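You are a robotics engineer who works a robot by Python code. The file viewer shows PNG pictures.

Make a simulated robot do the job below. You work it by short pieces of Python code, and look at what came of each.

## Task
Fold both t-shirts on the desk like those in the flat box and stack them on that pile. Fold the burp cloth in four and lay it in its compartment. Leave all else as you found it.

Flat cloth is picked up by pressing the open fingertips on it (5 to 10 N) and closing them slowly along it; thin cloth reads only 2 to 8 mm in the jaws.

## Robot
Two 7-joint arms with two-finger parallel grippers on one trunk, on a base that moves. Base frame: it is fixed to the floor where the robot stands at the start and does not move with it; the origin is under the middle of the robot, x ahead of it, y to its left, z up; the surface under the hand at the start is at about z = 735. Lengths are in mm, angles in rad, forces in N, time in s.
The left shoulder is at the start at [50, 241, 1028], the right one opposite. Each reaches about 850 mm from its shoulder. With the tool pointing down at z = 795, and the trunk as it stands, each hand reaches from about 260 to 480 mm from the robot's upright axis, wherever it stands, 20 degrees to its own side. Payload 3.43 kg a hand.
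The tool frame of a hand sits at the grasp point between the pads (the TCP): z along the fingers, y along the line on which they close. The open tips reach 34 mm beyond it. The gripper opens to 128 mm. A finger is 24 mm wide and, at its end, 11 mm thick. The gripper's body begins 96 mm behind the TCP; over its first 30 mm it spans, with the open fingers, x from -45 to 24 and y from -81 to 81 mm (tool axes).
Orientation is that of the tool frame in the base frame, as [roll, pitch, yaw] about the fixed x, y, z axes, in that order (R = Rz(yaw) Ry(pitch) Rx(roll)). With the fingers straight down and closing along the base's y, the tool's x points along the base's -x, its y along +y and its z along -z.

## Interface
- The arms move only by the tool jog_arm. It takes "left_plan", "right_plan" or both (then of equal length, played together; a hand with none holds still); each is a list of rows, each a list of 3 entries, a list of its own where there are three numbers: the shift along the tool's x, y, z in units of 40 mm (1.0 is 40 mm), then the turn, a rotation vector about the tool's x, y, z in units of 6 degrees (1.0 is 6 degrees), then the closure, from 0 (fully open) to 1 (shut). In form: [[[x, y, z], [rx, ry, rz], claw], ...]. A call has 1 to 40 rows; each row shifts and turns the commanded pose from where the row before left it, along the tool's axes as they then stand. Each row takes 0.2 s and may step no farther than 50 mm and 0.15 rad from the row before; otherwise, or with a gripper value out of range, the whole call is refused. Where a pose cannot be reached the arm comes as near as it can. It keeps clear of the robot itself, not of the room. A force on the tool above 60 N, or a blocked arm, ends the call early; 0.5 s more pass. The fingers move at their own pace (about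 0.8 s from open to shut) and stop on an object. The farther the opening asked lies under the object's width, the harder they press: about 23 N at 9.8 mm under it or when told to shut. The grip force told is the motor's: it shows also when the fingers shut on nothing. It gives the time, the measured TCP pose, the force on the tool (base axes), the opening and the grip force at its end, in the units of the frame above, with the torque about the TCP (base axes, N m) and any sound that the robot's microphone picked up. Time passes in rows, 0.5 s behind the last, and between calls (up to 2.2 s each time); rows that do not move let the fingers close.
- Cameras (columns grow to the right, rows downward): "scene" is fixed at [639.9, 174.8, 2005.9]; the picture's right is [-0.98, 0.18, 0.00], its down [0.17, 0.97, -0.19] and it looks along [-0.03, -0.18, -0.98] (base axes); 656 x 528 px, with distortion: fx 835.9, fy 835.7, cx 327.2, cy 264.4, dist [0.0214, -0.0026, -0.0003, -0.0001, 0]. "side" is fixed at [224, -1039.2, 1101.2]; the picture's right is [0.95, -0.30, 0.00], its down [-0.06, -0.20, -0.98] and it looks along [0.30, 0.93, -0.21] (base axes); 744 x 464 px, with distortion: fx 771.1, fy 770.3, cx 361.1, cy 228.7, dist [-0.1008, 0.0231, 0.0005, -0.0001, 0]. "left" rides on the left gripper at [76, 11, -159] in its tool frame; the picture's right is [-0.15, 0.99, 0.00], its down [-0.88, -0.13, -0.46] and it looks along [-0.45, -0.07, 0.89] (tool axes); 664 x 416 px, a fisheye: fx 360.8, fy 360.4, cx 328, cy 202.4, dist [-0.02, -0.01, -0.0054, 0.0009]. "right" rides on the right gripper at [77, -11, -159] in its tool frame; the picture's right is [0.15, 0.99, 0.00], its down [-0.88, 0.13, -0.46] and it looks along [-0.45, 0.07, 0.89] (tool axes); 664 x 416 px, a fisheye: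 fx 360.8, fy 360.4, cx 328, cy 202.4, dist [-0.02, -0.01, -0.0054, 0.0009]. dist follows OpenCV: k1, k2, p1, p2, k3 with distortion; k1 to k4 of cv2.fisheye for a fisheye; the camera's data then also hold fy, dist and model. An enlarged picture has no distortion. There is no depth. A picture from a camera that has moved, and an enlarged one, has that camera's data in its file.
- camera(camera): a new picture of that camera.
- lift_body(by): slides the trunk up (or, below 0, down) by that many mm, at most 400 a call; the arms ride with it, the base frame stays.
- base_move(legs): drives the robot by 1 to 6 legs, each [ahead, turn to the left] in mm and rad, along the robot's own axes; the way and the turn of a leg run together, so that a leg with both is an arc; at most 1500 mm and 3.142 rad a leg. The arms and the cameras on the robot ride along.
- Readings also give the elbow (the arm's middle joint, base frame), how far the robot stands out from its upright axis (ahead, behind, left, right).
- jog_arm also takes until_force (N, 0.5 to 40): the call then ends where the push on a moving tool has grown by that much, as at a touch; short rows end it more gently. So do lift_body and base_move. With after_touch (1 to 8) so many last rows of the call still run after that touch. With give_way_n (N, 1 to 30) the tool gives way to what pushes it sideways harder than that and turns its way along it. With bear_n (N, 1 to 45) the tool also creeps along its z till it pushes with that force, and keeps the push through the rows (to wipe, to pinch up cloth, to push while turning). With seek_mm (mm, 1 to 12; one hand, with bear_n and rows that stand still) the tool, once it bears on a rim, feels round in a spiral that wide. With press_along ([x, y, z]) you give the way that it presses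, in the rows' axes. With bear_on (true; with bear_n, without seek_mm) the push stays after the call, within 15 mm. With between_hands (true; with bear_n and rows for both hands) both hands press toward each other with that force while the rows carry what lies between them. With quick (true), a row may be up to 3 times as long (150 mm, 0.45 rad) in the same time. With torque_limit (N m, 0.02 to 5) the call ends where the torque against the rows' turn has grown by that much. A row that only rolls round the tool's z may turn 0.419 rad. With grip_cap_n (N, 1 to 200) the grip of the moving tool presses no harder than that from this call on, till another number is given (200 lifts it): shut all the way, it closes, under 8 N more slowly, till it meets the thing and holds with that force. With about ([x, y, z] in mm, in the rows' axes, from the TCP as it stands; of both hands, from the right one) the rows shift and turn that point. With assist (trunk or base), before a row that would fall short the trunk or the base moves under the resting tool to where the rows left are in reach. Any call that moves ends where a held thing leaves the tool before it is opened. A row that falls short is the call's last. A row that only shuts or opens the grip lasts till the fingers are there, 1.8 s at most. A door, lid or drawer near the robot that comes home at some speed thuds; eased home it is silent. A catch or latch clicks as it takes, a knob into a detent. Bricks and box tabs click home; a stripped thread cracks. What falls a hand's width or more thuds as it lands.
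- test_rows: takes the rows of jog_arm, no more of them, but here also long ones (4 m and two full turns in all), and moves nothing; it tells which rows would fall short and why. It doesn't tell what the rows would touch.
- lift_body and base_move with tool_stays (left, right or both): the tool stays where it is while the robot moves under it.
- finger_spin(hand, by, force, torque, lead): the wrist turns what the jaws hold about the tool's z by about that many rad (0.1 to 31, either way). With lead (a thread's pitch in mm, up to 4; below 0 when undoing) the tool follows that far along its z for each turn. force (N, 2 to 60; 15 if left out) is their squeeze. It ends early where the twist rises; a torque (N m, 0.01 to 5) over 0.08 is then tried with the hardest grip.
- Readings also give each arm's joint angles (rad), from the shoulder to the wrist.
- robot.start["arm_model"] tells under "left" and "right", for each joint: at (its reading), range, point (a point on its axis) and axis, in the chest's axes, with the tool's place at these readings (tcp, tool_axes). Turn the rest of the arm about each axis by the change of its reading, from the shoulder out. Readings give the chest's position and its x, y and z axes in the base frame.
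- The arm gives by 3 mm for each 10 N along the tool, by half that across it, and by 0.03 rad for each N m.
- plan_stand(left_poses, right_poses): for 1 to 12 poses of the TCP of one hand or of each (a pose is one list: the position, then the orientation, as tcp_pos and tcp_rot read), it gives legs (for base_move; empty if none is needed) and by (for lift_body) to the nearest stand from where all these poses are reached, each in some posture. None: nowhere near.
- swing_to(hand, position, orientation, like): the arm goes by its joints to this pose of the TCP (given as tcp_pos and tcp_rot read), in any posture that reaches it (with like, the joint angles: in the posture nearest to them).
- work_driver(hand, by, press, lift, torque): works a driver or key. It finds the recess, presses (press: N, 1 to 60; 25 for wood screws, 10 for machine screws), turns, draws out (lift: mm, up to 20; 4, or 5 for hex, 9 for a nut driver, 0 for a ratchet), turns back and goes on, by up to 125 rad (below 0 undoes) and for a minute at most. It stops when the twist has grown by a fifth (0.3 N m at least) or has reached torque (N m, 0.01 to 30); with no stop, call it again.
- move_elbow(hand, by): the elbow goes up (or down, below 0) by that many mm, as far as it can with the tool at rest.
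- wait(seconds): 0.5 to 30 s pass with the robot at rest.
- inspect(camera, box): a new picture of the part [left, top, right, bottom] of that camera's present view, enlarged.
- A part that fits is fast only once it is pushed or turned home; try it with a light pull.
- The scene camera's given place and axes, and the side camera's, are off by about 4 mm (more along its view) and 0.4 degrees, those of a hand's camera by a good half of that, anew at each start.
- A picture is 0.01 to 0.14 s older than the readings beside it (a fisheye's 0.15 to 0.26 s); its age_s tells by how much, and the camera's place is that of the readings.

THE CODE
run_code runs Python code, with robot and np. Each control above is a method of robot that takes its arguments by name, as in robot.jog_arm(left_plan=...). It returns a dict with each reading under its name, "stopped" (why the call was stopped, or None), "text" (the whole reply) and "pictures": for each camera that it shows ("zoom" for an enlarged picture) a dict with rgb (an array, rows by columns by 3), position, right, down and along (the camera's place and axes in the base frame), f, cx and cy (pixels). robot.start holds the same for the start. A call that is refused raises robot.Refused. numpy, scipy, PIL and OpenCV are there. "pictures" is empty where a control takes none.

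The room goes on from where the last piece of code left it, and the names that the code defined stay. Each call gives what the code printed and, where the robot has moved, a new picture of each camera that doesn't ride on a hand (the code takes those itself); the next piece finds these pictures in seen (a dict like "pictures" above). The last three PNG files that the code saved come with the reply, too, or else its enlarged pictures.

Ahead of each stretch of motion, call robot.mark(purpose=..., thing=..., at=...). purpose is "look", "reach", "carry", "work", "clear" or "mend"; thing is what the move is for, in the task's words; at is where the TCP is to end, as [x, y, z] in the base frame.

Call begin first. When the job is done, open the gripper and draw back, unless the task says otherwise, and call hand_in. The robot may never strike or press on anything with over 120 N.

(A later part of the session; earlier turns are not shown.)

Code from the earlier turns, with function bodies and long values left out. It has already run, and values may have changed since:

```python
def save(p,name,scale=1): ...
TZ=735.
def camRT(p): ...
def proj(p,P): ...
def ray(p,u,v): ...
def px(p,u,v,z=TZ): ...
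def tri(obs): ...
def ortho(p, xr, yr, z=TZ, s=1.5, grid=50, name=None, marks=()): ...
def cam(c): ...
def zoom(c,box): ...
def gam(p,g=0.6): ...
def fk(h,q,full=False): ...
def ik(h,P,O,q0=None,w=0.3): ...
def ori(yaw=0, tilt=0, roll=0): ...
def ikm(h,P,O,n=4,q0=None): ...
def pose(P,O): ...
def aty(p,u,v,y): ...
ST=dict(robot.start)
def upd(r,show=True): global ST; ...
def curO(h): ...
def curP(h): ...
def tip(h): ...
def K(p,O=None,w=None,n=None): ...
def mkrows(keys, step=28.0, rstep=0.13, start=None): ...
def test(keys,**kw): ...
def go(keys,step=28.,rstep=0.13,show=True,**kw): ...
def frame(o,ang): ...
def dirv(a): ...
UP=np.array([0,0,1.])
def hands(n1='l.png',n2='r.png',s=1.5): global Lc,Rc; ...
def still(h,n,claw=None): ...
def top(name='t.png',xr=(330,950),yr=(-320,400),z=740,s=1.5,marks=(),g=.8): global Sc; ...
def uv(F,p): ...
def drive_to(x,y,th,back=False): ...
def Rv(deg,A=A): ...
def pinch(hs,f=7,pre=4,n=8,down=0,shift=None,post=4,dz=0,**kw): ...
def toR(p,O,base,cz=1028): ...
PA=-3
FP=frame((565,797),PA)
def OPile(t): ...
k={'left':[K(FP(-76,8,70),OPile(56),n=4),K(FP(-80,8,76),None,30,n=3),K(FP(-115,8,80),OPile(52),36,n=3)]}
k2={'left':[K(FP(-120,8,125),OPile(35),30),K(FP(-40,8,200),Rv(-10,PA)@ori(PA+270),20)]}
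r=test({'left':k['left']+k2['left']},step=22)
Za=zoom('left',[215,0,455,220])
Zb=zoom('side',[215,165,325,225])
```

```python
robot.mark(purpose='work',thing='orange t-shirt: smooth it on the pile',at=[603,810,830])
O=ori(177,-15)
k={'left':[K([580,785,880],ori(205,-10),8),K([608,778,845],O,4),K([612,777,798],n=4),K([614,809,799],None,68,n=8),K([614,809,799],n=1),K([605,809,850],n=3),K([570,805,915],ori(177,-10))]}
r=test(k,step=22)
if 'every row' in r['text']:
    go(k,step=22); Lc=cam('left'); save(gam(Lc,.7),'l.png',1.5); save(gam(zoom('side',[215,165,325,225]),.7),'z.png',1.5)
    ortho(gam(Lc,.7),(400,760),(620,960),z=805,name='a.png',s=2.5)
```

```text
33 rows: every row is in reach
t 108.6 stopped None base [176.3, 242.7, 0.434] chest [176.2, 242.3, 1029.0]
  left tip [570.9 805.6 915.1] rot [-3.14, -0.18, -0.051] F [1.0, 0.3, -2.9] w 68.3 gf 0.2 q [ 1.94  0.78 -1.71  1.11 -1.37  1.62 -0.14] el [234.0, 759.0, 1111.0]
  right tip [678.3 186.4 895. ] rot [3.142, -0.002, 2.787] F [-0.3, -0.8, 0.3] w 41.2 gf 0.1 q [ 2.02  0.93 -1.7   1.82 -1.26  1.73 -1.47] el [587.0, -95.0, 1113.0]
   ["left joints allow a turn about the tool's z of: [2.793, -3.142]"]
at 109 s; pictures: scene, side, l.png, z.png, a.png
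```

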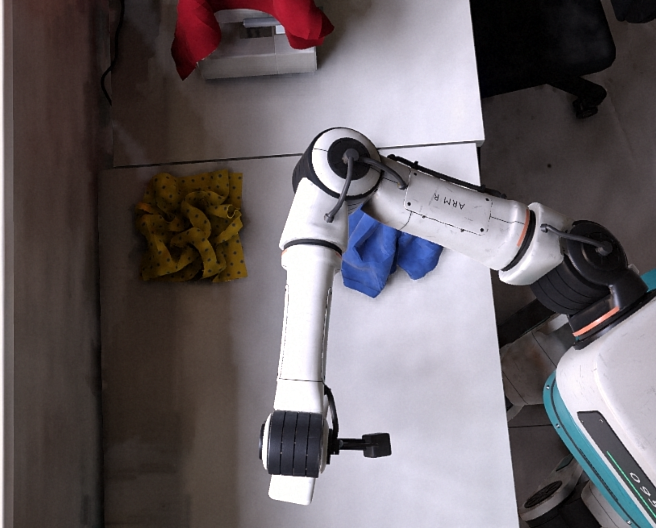

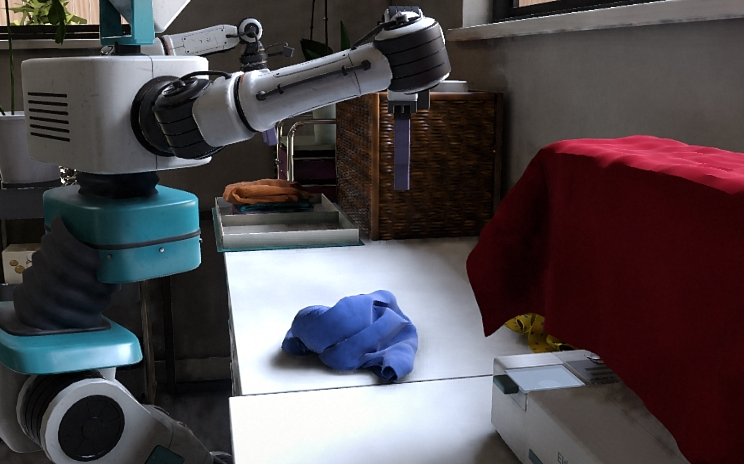

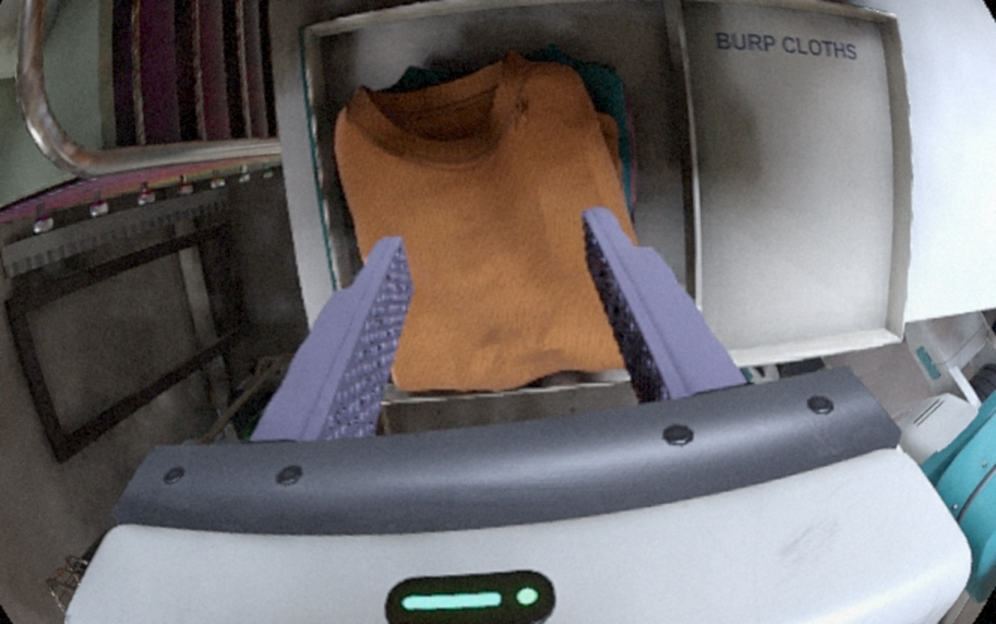

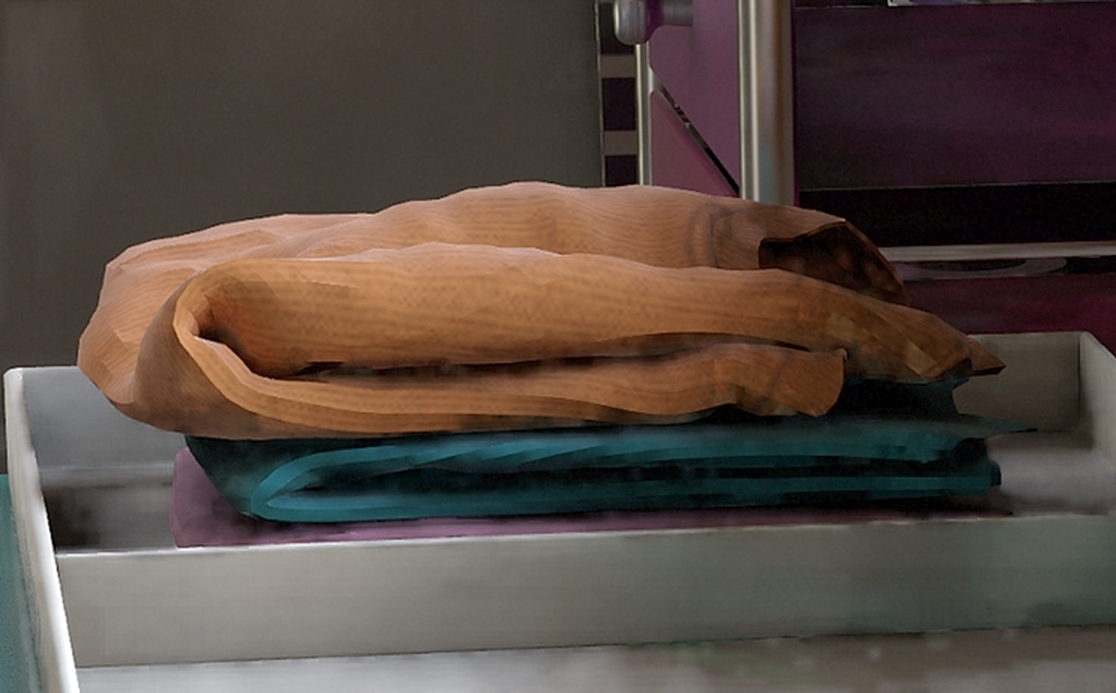

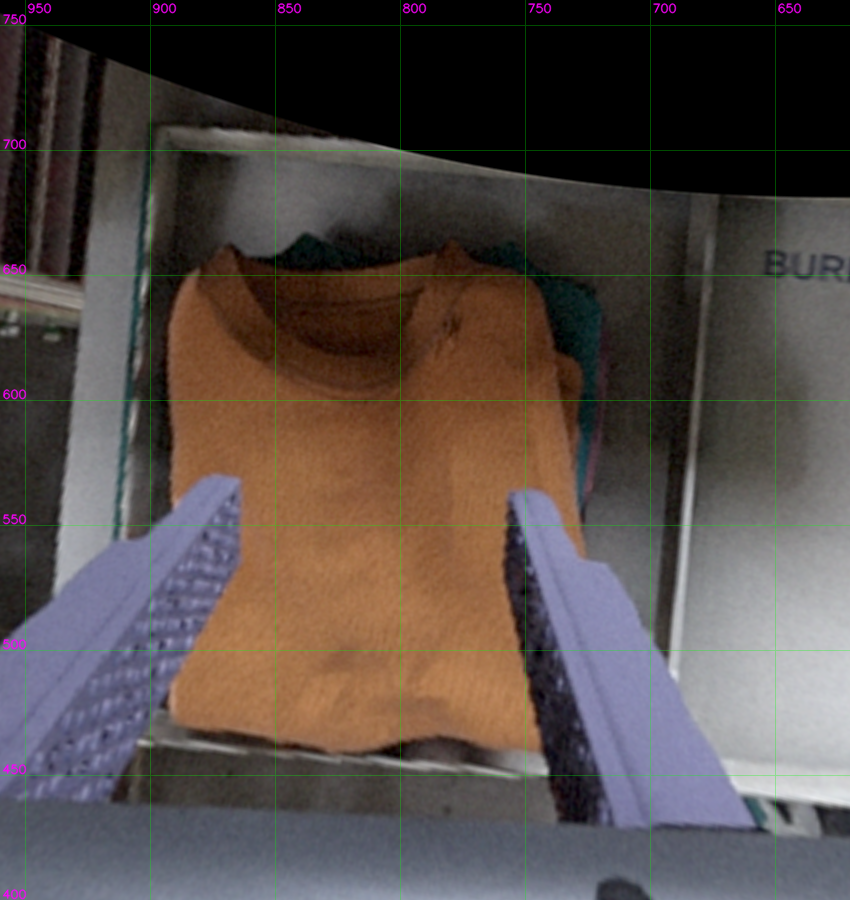

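```python
robot.mark(purpose='work',thing='orange t-shirt: smooth it on the pile',at=[530,806,825])
O=ori(177,-10)
k={'left':[K([598,815,845],O,64),K([602,815,795],n=4),K([602,802,792],None,98,n=5),K([602,802,792],n=1),K([585,803,842],None,104,n=3),K([525,805,840],ori(177,-4),112),K([520,805,790],n=4),K([520,805,790],n=2),K([530,805,850],n=3),K([560,805,915],ori(177,-10),128)]}
r=test(k,step=22)
if 'every row' in r['text']:
    go(k,step=22); Lc=cam('left'); save(gam(Lc,.7),'l.png',1.5); save(gam(zoom('side',[215,165,325,225]),.7),'z.png',1.5)
    ortho(gam(Lc,.7),(400,760),(620,960),z=805,name='a.png',s=2.5)
```

```text
33 rows: every row is in reach
t 115.7 stopped None base [176.3, 242.7, 0.434] chest [176.1, 242.1, 1028.4]
  left tip [559.6 805.  916.3] rot [3.138, -0.171, -0.052] F [0.3, -0.8, -2.4] w 127.7 gf 0.2 q [ 1.96  0.81 -1.73  1.15 -1.35  1.62 -0.14] el [225.0, 762.0, 1112.0]
  right tip [678.3 186.2 895.3] rot [3.142, -0.002, 2.787] F [0.4, -0.1, -0.3] w 41.2 gf 0.1 q [ 2.02  0.93 -1.7   1.82 -1.26  1.73 -1.47] el [587.0, -95.0, 1113.0]
   ["left joints allow a turn about the tool's z of: [2.793, -3.142]"]
at 116 s; pictures: scene, side, l.png, z.png, a.png
```

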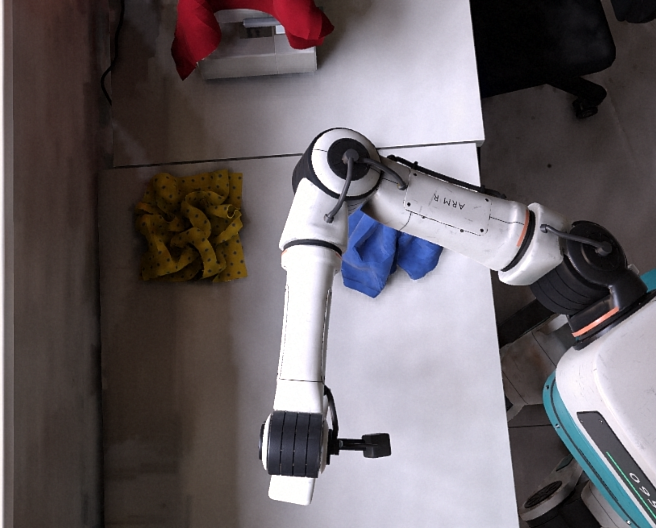

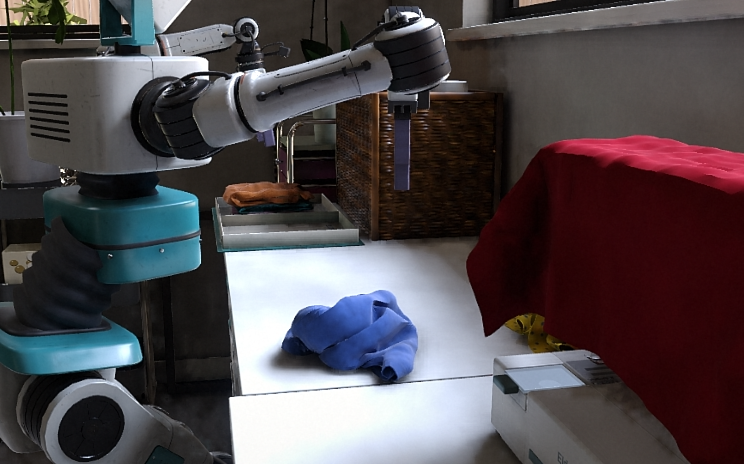

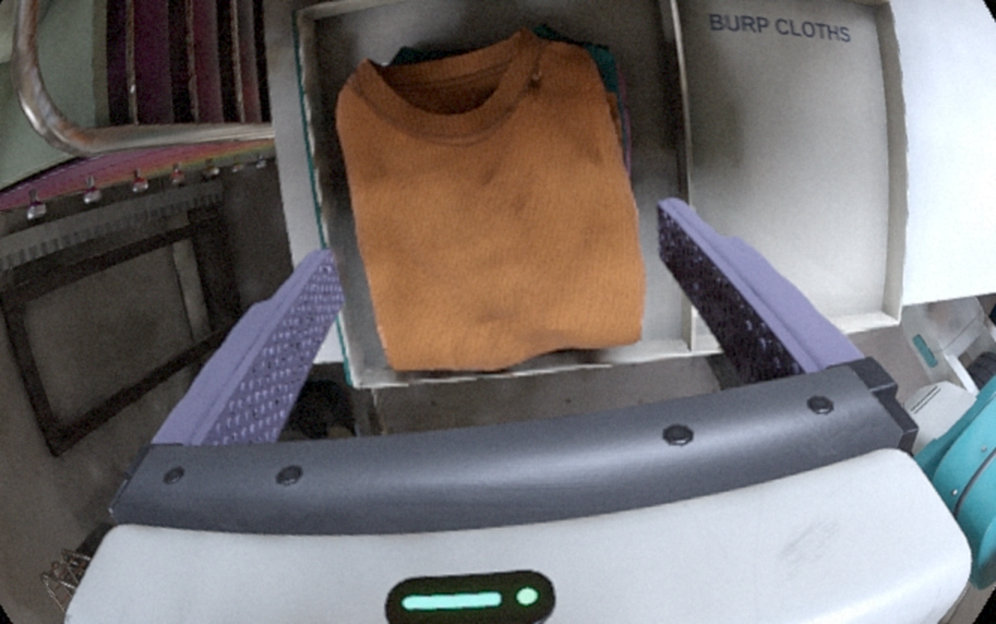

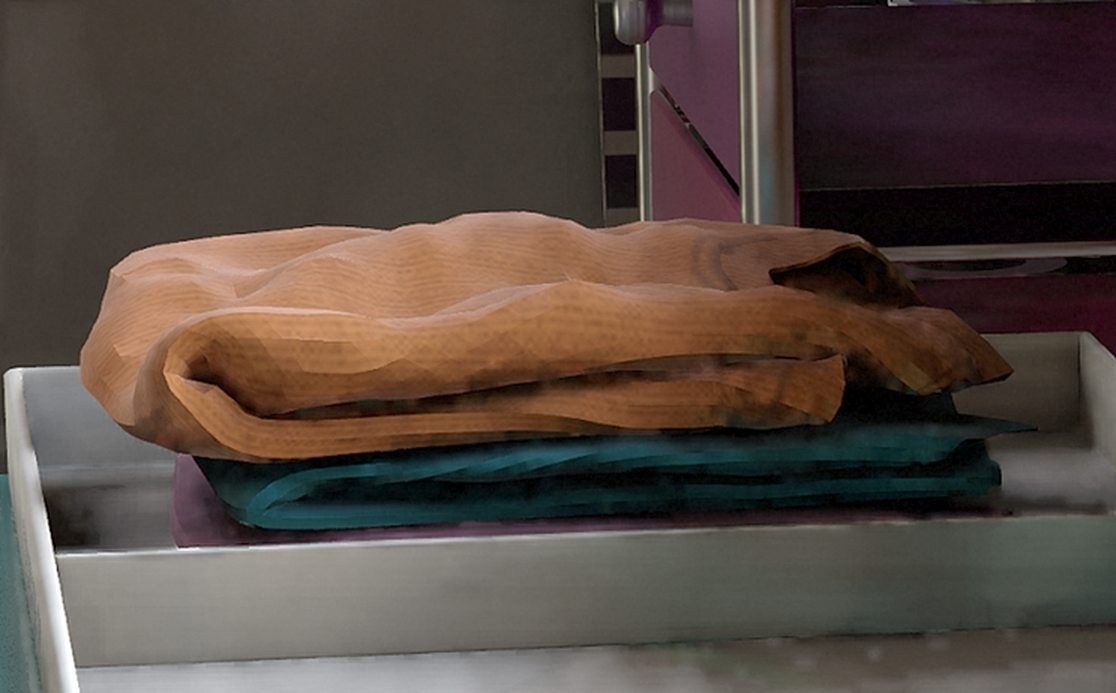

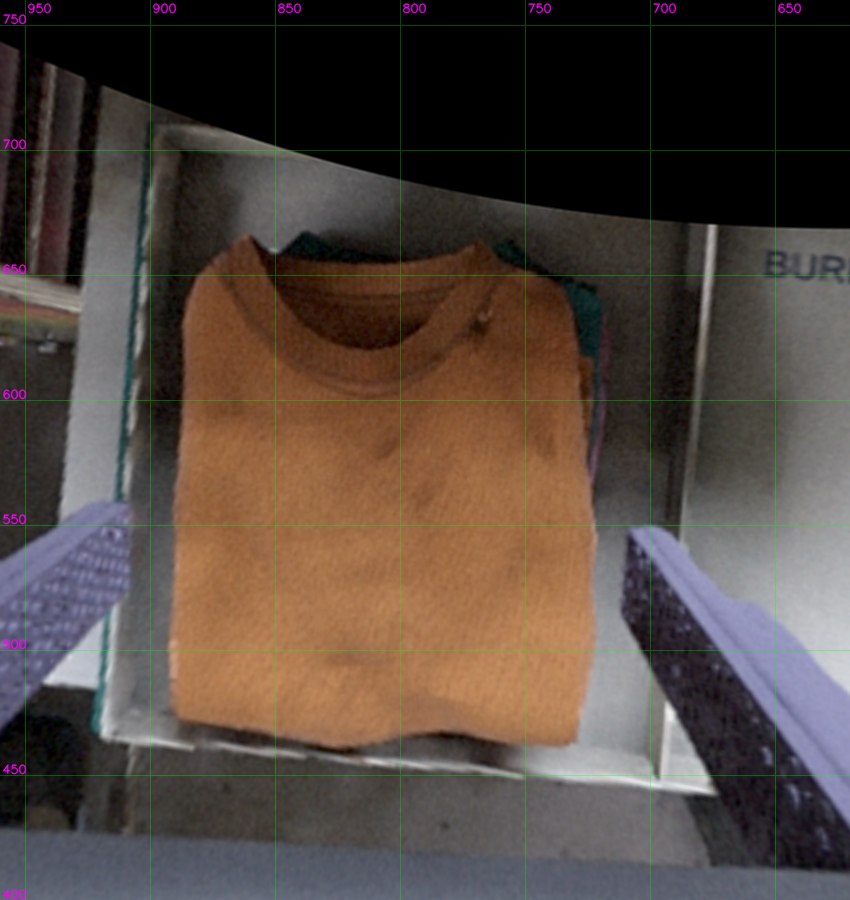

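```python
def W(x,y,z,base=None):
    b=base or ST['robot x, y, heading']; c,s=np.cos(b[2]),np.sin(b[2]); return np.array([b[0]+c*x-s*y,b[1]+s*x+c*y,z])
def HD(): return np.degrees(ST['robot x, y, heading'][2])
def RB(p):
    b=ST['robot x, y, heading']; c,s=np.cos(b[2]),np.sin(b[2]); d=np.array(p[:2])-b[:2]; return np.array([c*d[0]+s*d[1],-s*d[0]+c*d[1]]).round()
robot.mark(purpose='clear',thing='folded orange t-shirt',at=list(W(400,200,945)))
k={'left':[K(W(470,280,920),ori(HD()+110),80),K(W(410,190,910),ori(HD()+60),50)]}
r=test(k,step=28,rstep=.14)
if 'every row' in r['text']:
    go(k,step=28,rstep=.14,show=False)
    robot.mark(purpose='reach',thing='blue t-shirt',at=[550,-20,790])
    upd(robot.base_move(legs=[[0,float(np.radians(-20-HD()))]]))
    Za=zoom('scene',[315,130,465,310]); save(gam(Za,.8),'a.png',1.5)
    Zb=zoom('side',[270,275,430,390]); save(gam(Zb,.8),'b.png',1.5)
    hands()
```

```text
13 rows: every row is in reach
t 121.1 stopped None base [178.9, 242.6, -0.354] chest [176.3, 242.3, 1028.4]
  left tip [627.3 279.2 908.6] rot [3.142, 0.003, -2.445] F [0.1, -0.4, -1.5] w 50.1 gf 0.1 q [ 1.96  0.79 -1.56  1.88 -1.23  1.76 -0.97] el [581.0, 569.0, 1116.0]
  right tip [ 491.2 -152.8  895.1] rot [3.142, -0.002, 2.002] F [-1.0, 0.1, 0.0] w 41.2 gf 0.0 q [ 2.02  0.93 -1.7   1.82 -1.26  1.73 -1.47] el [227.0, -287.0, 1112.0]
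at 121 s; pictures: scene, side, a.png, b.png, l.png
```

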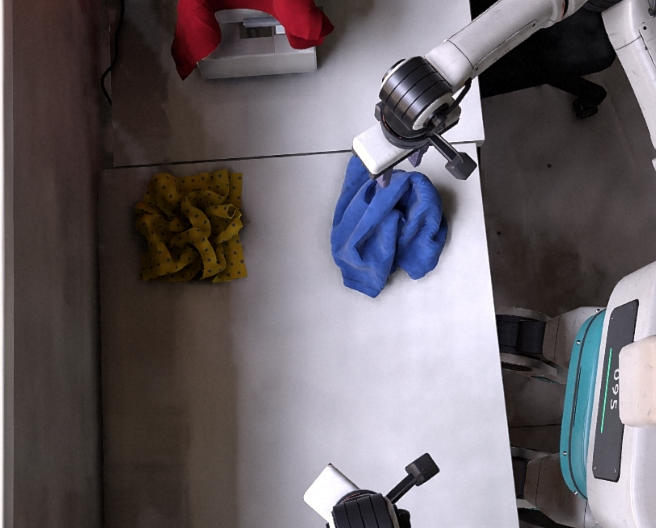

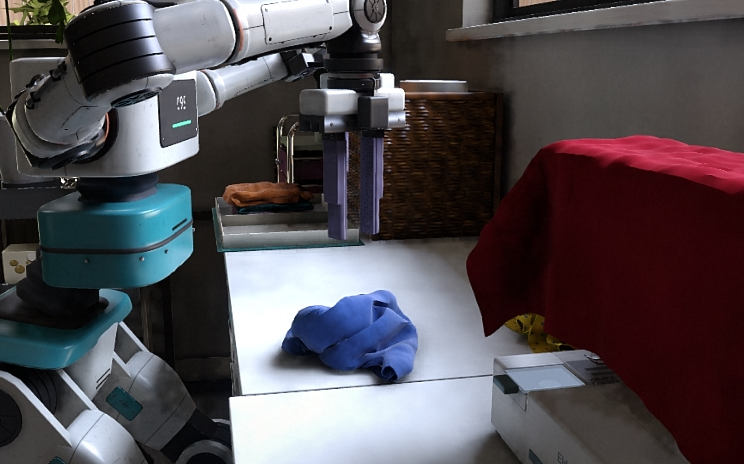

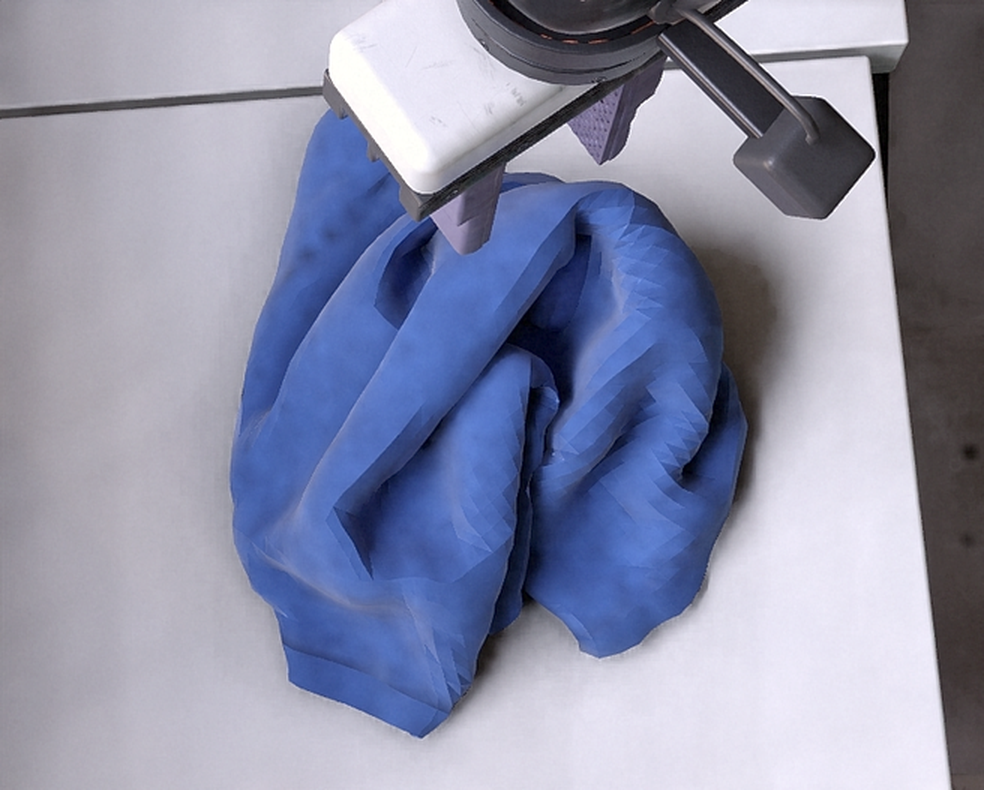

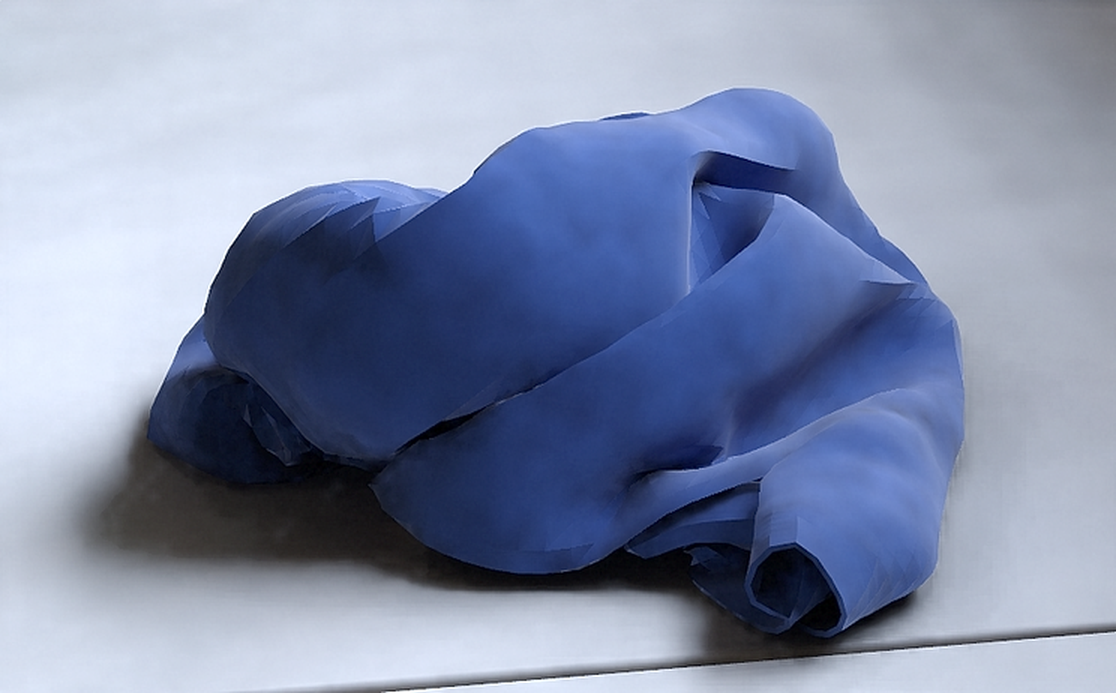

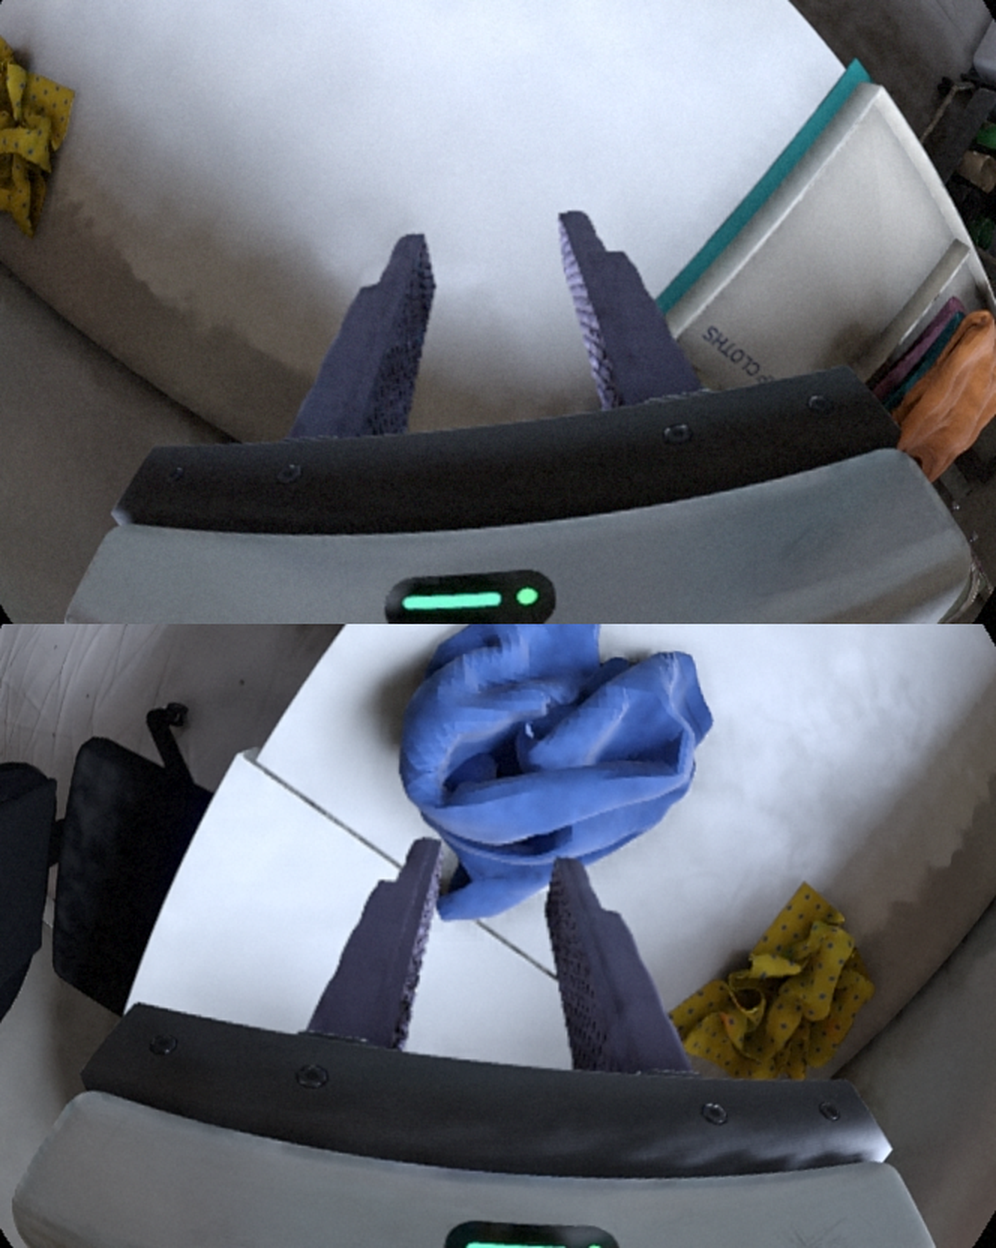

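```python
Za=zoom('right',[255,0,490,210]); save(gam(Za,.8),'a.png',1.5)
c=proj(Lc,[[520,-60,770]])[0]; print(c)
Zc=zoom('left',[0,0,130,100]); save(gam(Zc,.8),'b.png',1.5)
Zd=zoom('scene',[322,235,432,305]); save(gam(Zd,.8),'c.png',1.5)
```

```text
[ 106.92984616 -100.05383061]
at 121 s; pictures: a.png, b.png, c.png
```

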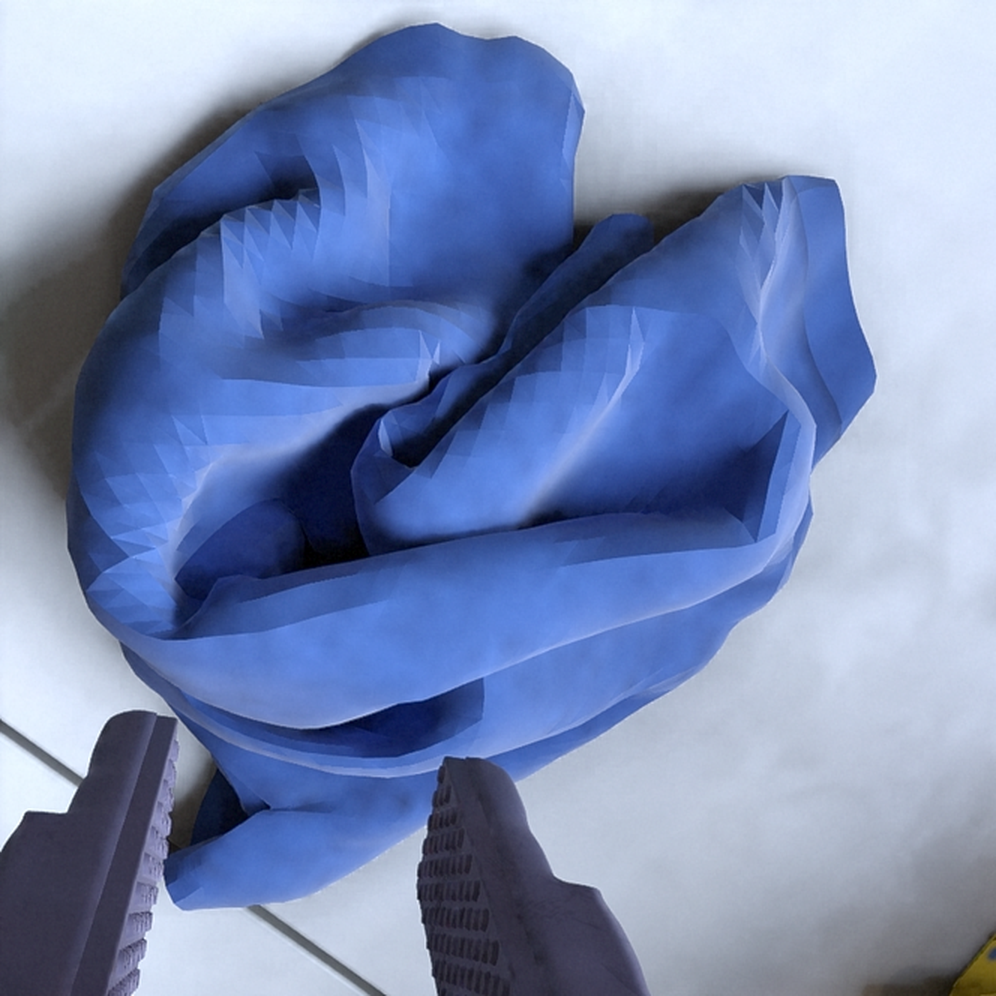

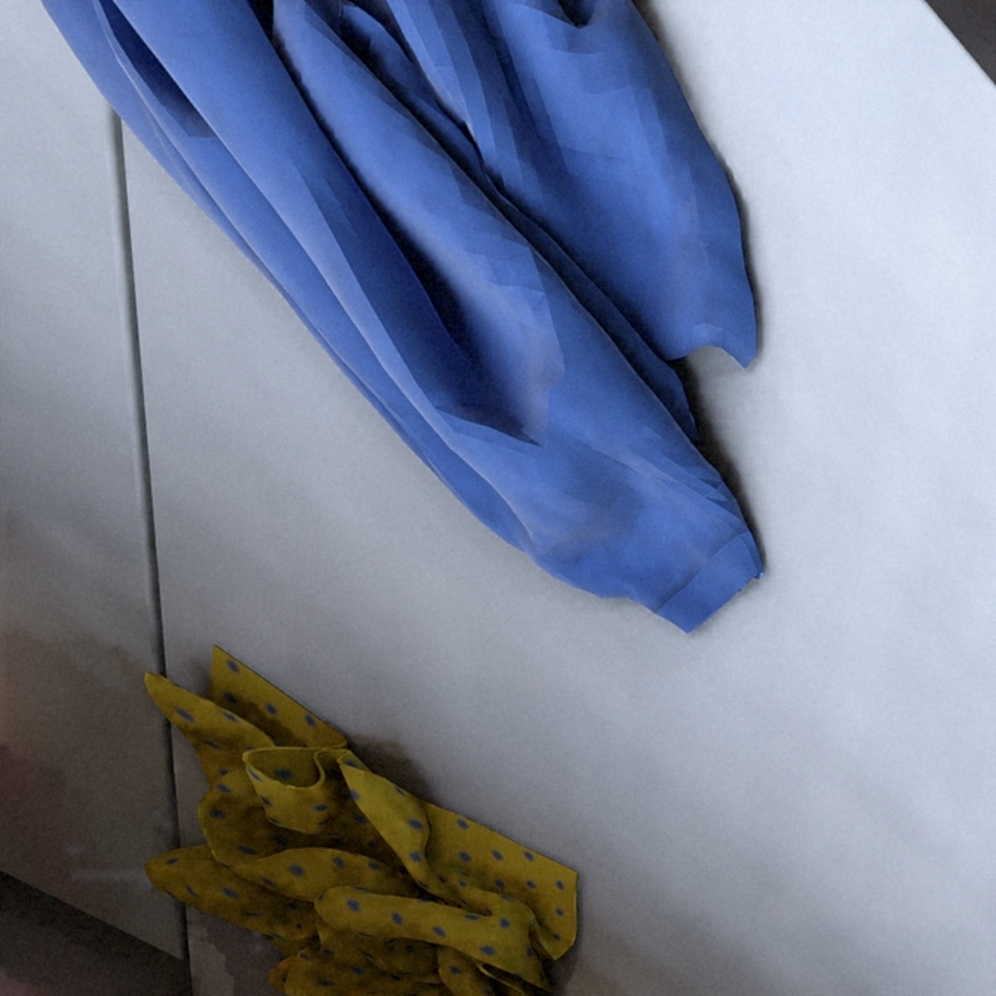

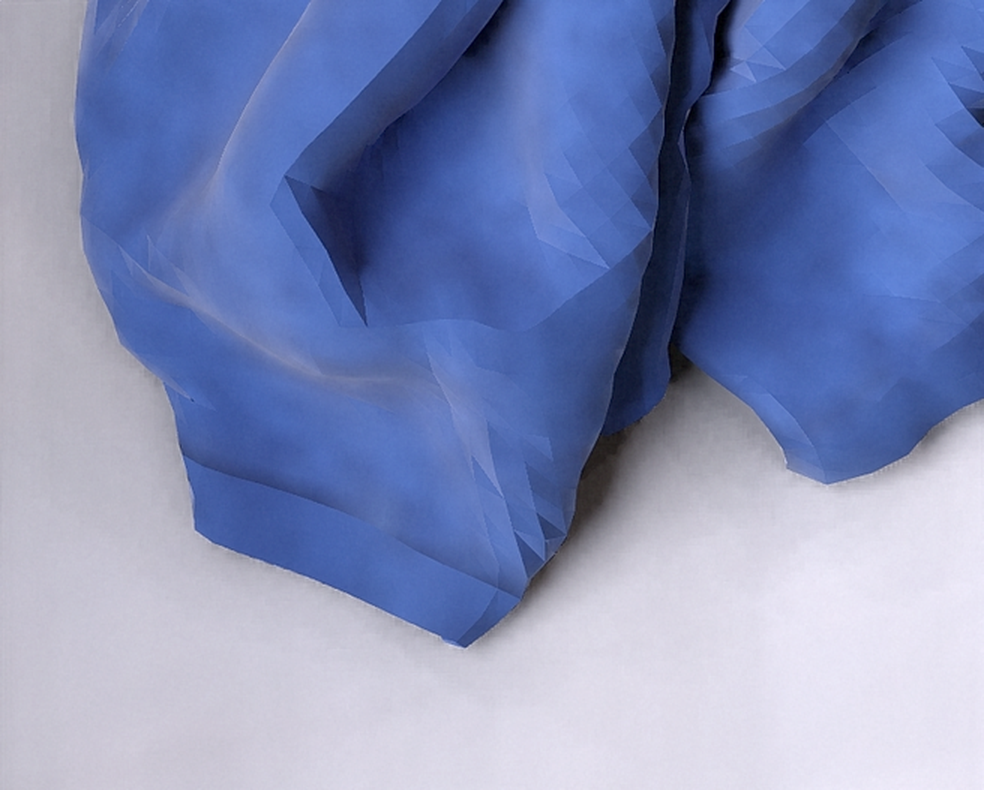

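```python
print(px(Za,876/1.5,378/1.5,740),px(Za,835/1.5,182/1.5,745),px(Zd,197/1.5,533/1.5,740),px(Zd,465/1.5,648/1.5,745))
print(tri([(Za,876/1.5,378/1.5),(Zc,690/1.5,632/1.5)]),tri([(Za,835/1.5,182/1.5),(Zc,763/1.5,572/1.5)]))
e=np.array([578,-21,TZ])+15*dirv(148); pr=e+7*dirv(238)
robot.mark(purpose='reach',thing='blue t-shirt, free corner',at=list(pr+34*UP))
k={'right':[K(pr+[-8,-10,105],ori(-36),40),K(pr+[2,3,40],ori(-32))]}
r=test(k)
if 'every row' in r['text']:
    go(k,step=24); Rc=cam('right'); save(gam(Rc,.8),'r.png',1.5)
    Za2=zoom('right',[230,40,430,240]); save(gam(Za2,.8),'a.png',1.2)
```

```text
[584.70276017 -26.56311614 740.        ] [544.01902602  -2.08371316 745.        ] [578.52472536 -23.28069463 740.        ] [537.39077487   5.01209198 745.        ]
(array([586.24096336, -26.33594619, 737.76112565]), [np.float64(0.65066030514215), np.float64(0.6506603051424045)]) (array([ 5.46017734e+02, -4.29316385e-01,  7.38264898e+02]), [np.float64(0.127299042419068), np.float64(0.12729904241882237)])
9 rows: every row is in reach
t 123.6 stopped None base [178.9, 242.6, -0.355] chest [176.1, 242.2, 1028.0]
  left tip [627.2 278.8 908.7] rot [-3.14, 0.003, -2.445] F [0.3, -0.8, -0.7] w 50.1 gf 0.1 q [ 1.96  0.79 -1.56  1.88 -1.22  1.76 -0.97] el [581.0, 569.0, 1116.0]
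  right tip [563.4 -15.8 774.2] rot [3.142, 0.005, 2.581] F [-0.7, -1.8, 0.1] w 41.2 gf 0.0 q [ 1.74  0.52 -1.74  1.74 -1.44  1.47 -1.74] el [350.0, -225.0, 1073.0]
   ["right joints allow a turn about the tool's z of: [5.061, -1.222]"]
at 124 s; pictures: scene, side, r.png, a.png
```

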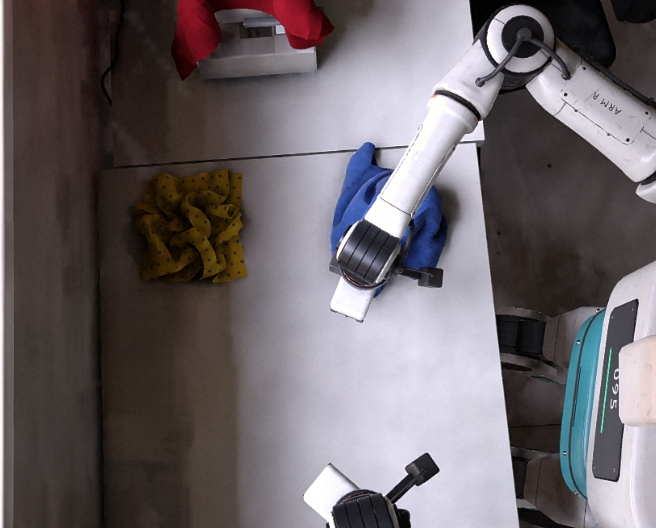

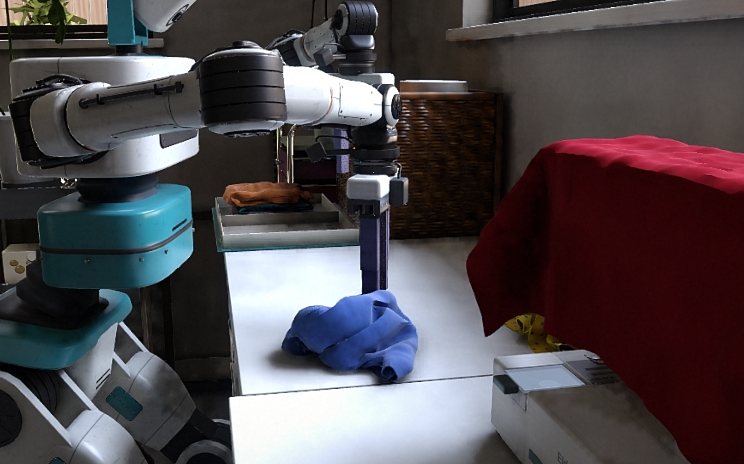

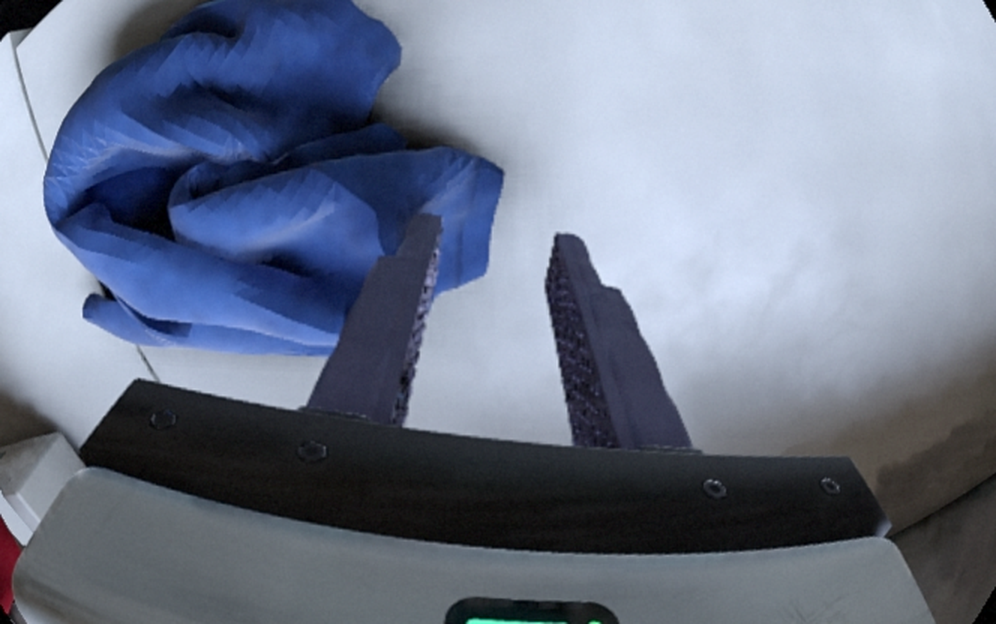

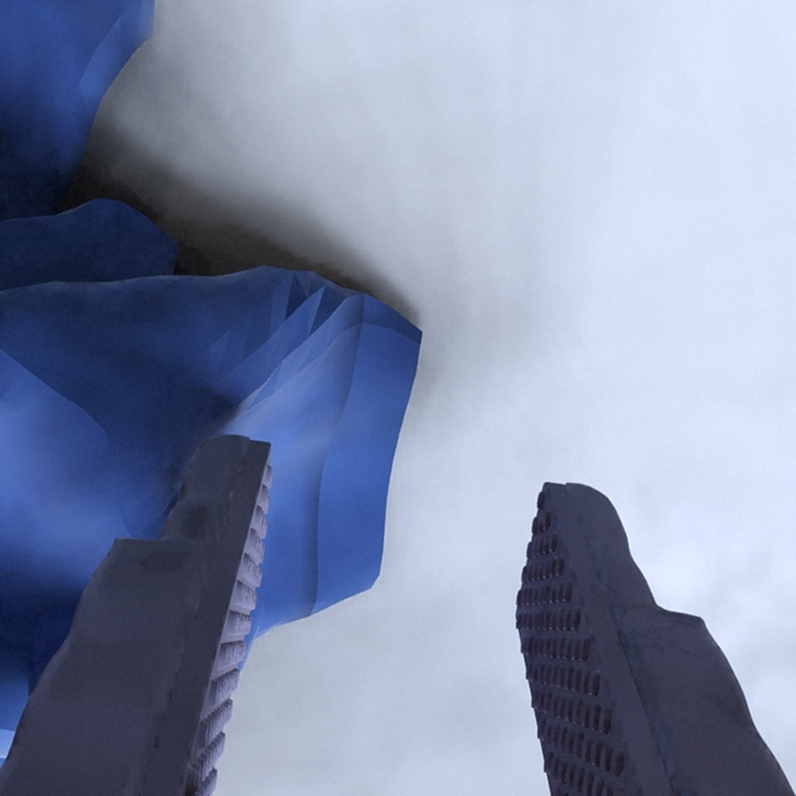

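```python
pr=np.array([568,-24,TZ])
go({'right':[K(pr+11*UP,n=2)]},show=False)
pinch(['right'],down=5,pre=3,shift={'right':-10})
Rc=cam('right'); save(gam(Rc,.8),'r.png',1.5)
k={'right':[K(pr+[5,0,80]),K([600,10,1000],ori(-22,30)),K([635,50,1180],ori(-8,55)),K([645,65,1270],ori(-5,65))]}
r=test(k,step=32)
```

```text
t 128.0 stopped None base [178.9, 242.6, -0.355] chest [175.9, 242.5, 1027.8]
  left tip [627.  279.1 908.8] rot [-3.14, 0.003, -2.445] F [0.4, -0.8, -0.3] w 50.1 gf 0.0 q [ 1.96  0.79 -1.56  1.88 -1.22  1.76 -0.97] el [581.0, 569.0, 1116.0]
  right tip [564.4 -31.5 738.6] rot [3.14, 0.005, 2.583] F [-0.4, 2.5, 6.9] w 2.1 gf 19.5 q [ 1.7   0.55 -1.79  1.73 -1.49  1.4  -1.77] el [345.0, -232.0, 1058.0]
   ["right joints allow a turn about the tool's z of: [4.712, -1.222]"]
18 rows: every row is in reach
at 128 s; pictures: scene, side, r.png
```

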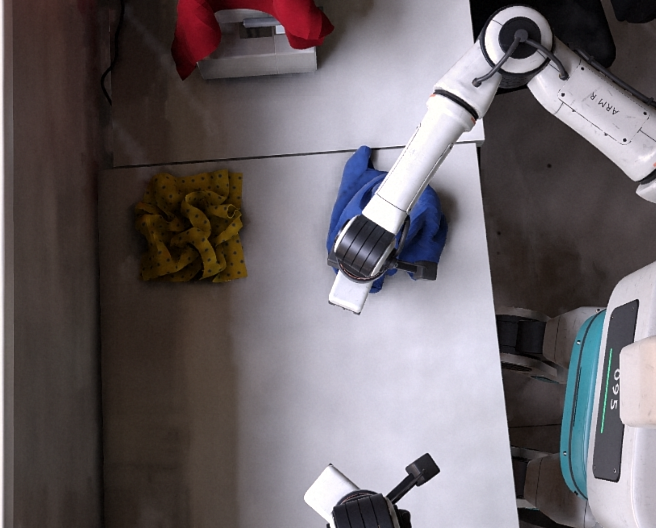

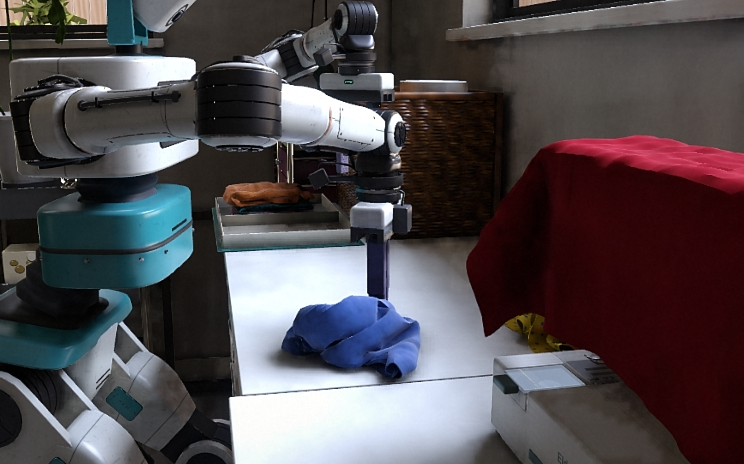

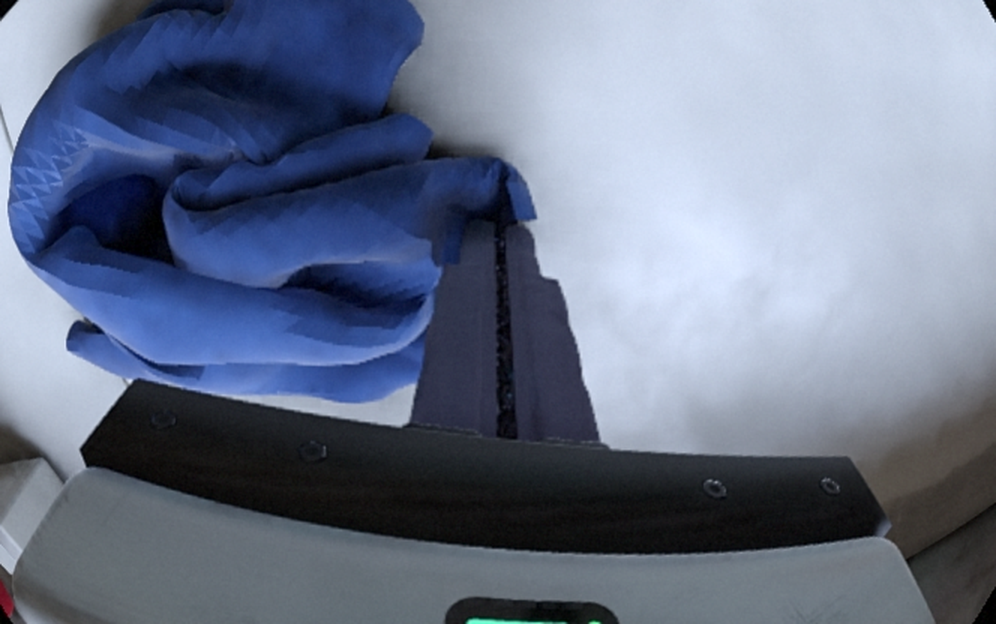

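```python
robot.mark(purpose='work',thing='blue t-shirt: lift it to hang out',at=[615,68,1285])
go(k,step=30)
hands(); save(gam(zoom('side',[260,0,520,340]),.8),'z.png',1.5)
```

```text
t 132.7 stopped None base [178.9, 242.5, -0.355] chest [176.3, 242.1, 1028.5]
  left tip [627.4 278.8 908.6] rot [3.142, 0.003, -2.445] F [0.9, -1.1, -1.2] w 50.1 gf 0.0 q [ 1.96  0.79 -1.56  1.88 -1.23  1.76 -0.97] el [581.0, 569.0, 1116.0]
  right tip [ 646.3   64.  1265.7] rot [-3.136, 1.127, 3.054] F [-1.1, 1.0, -4.4] w 2.1 gf 18.8 q [ 2.43  0.38 -1.36  1.62 -1.72  1.47 -2.06] el [283.0, -158.0, 1255.0]
   ["right joints allow a turn about the tool's z of: [5.236, -0.873]"]
  !! right off by [ 1.3 -1.  -4.3]
at 133 s; pictures: scene, side, l.png, z.png
```

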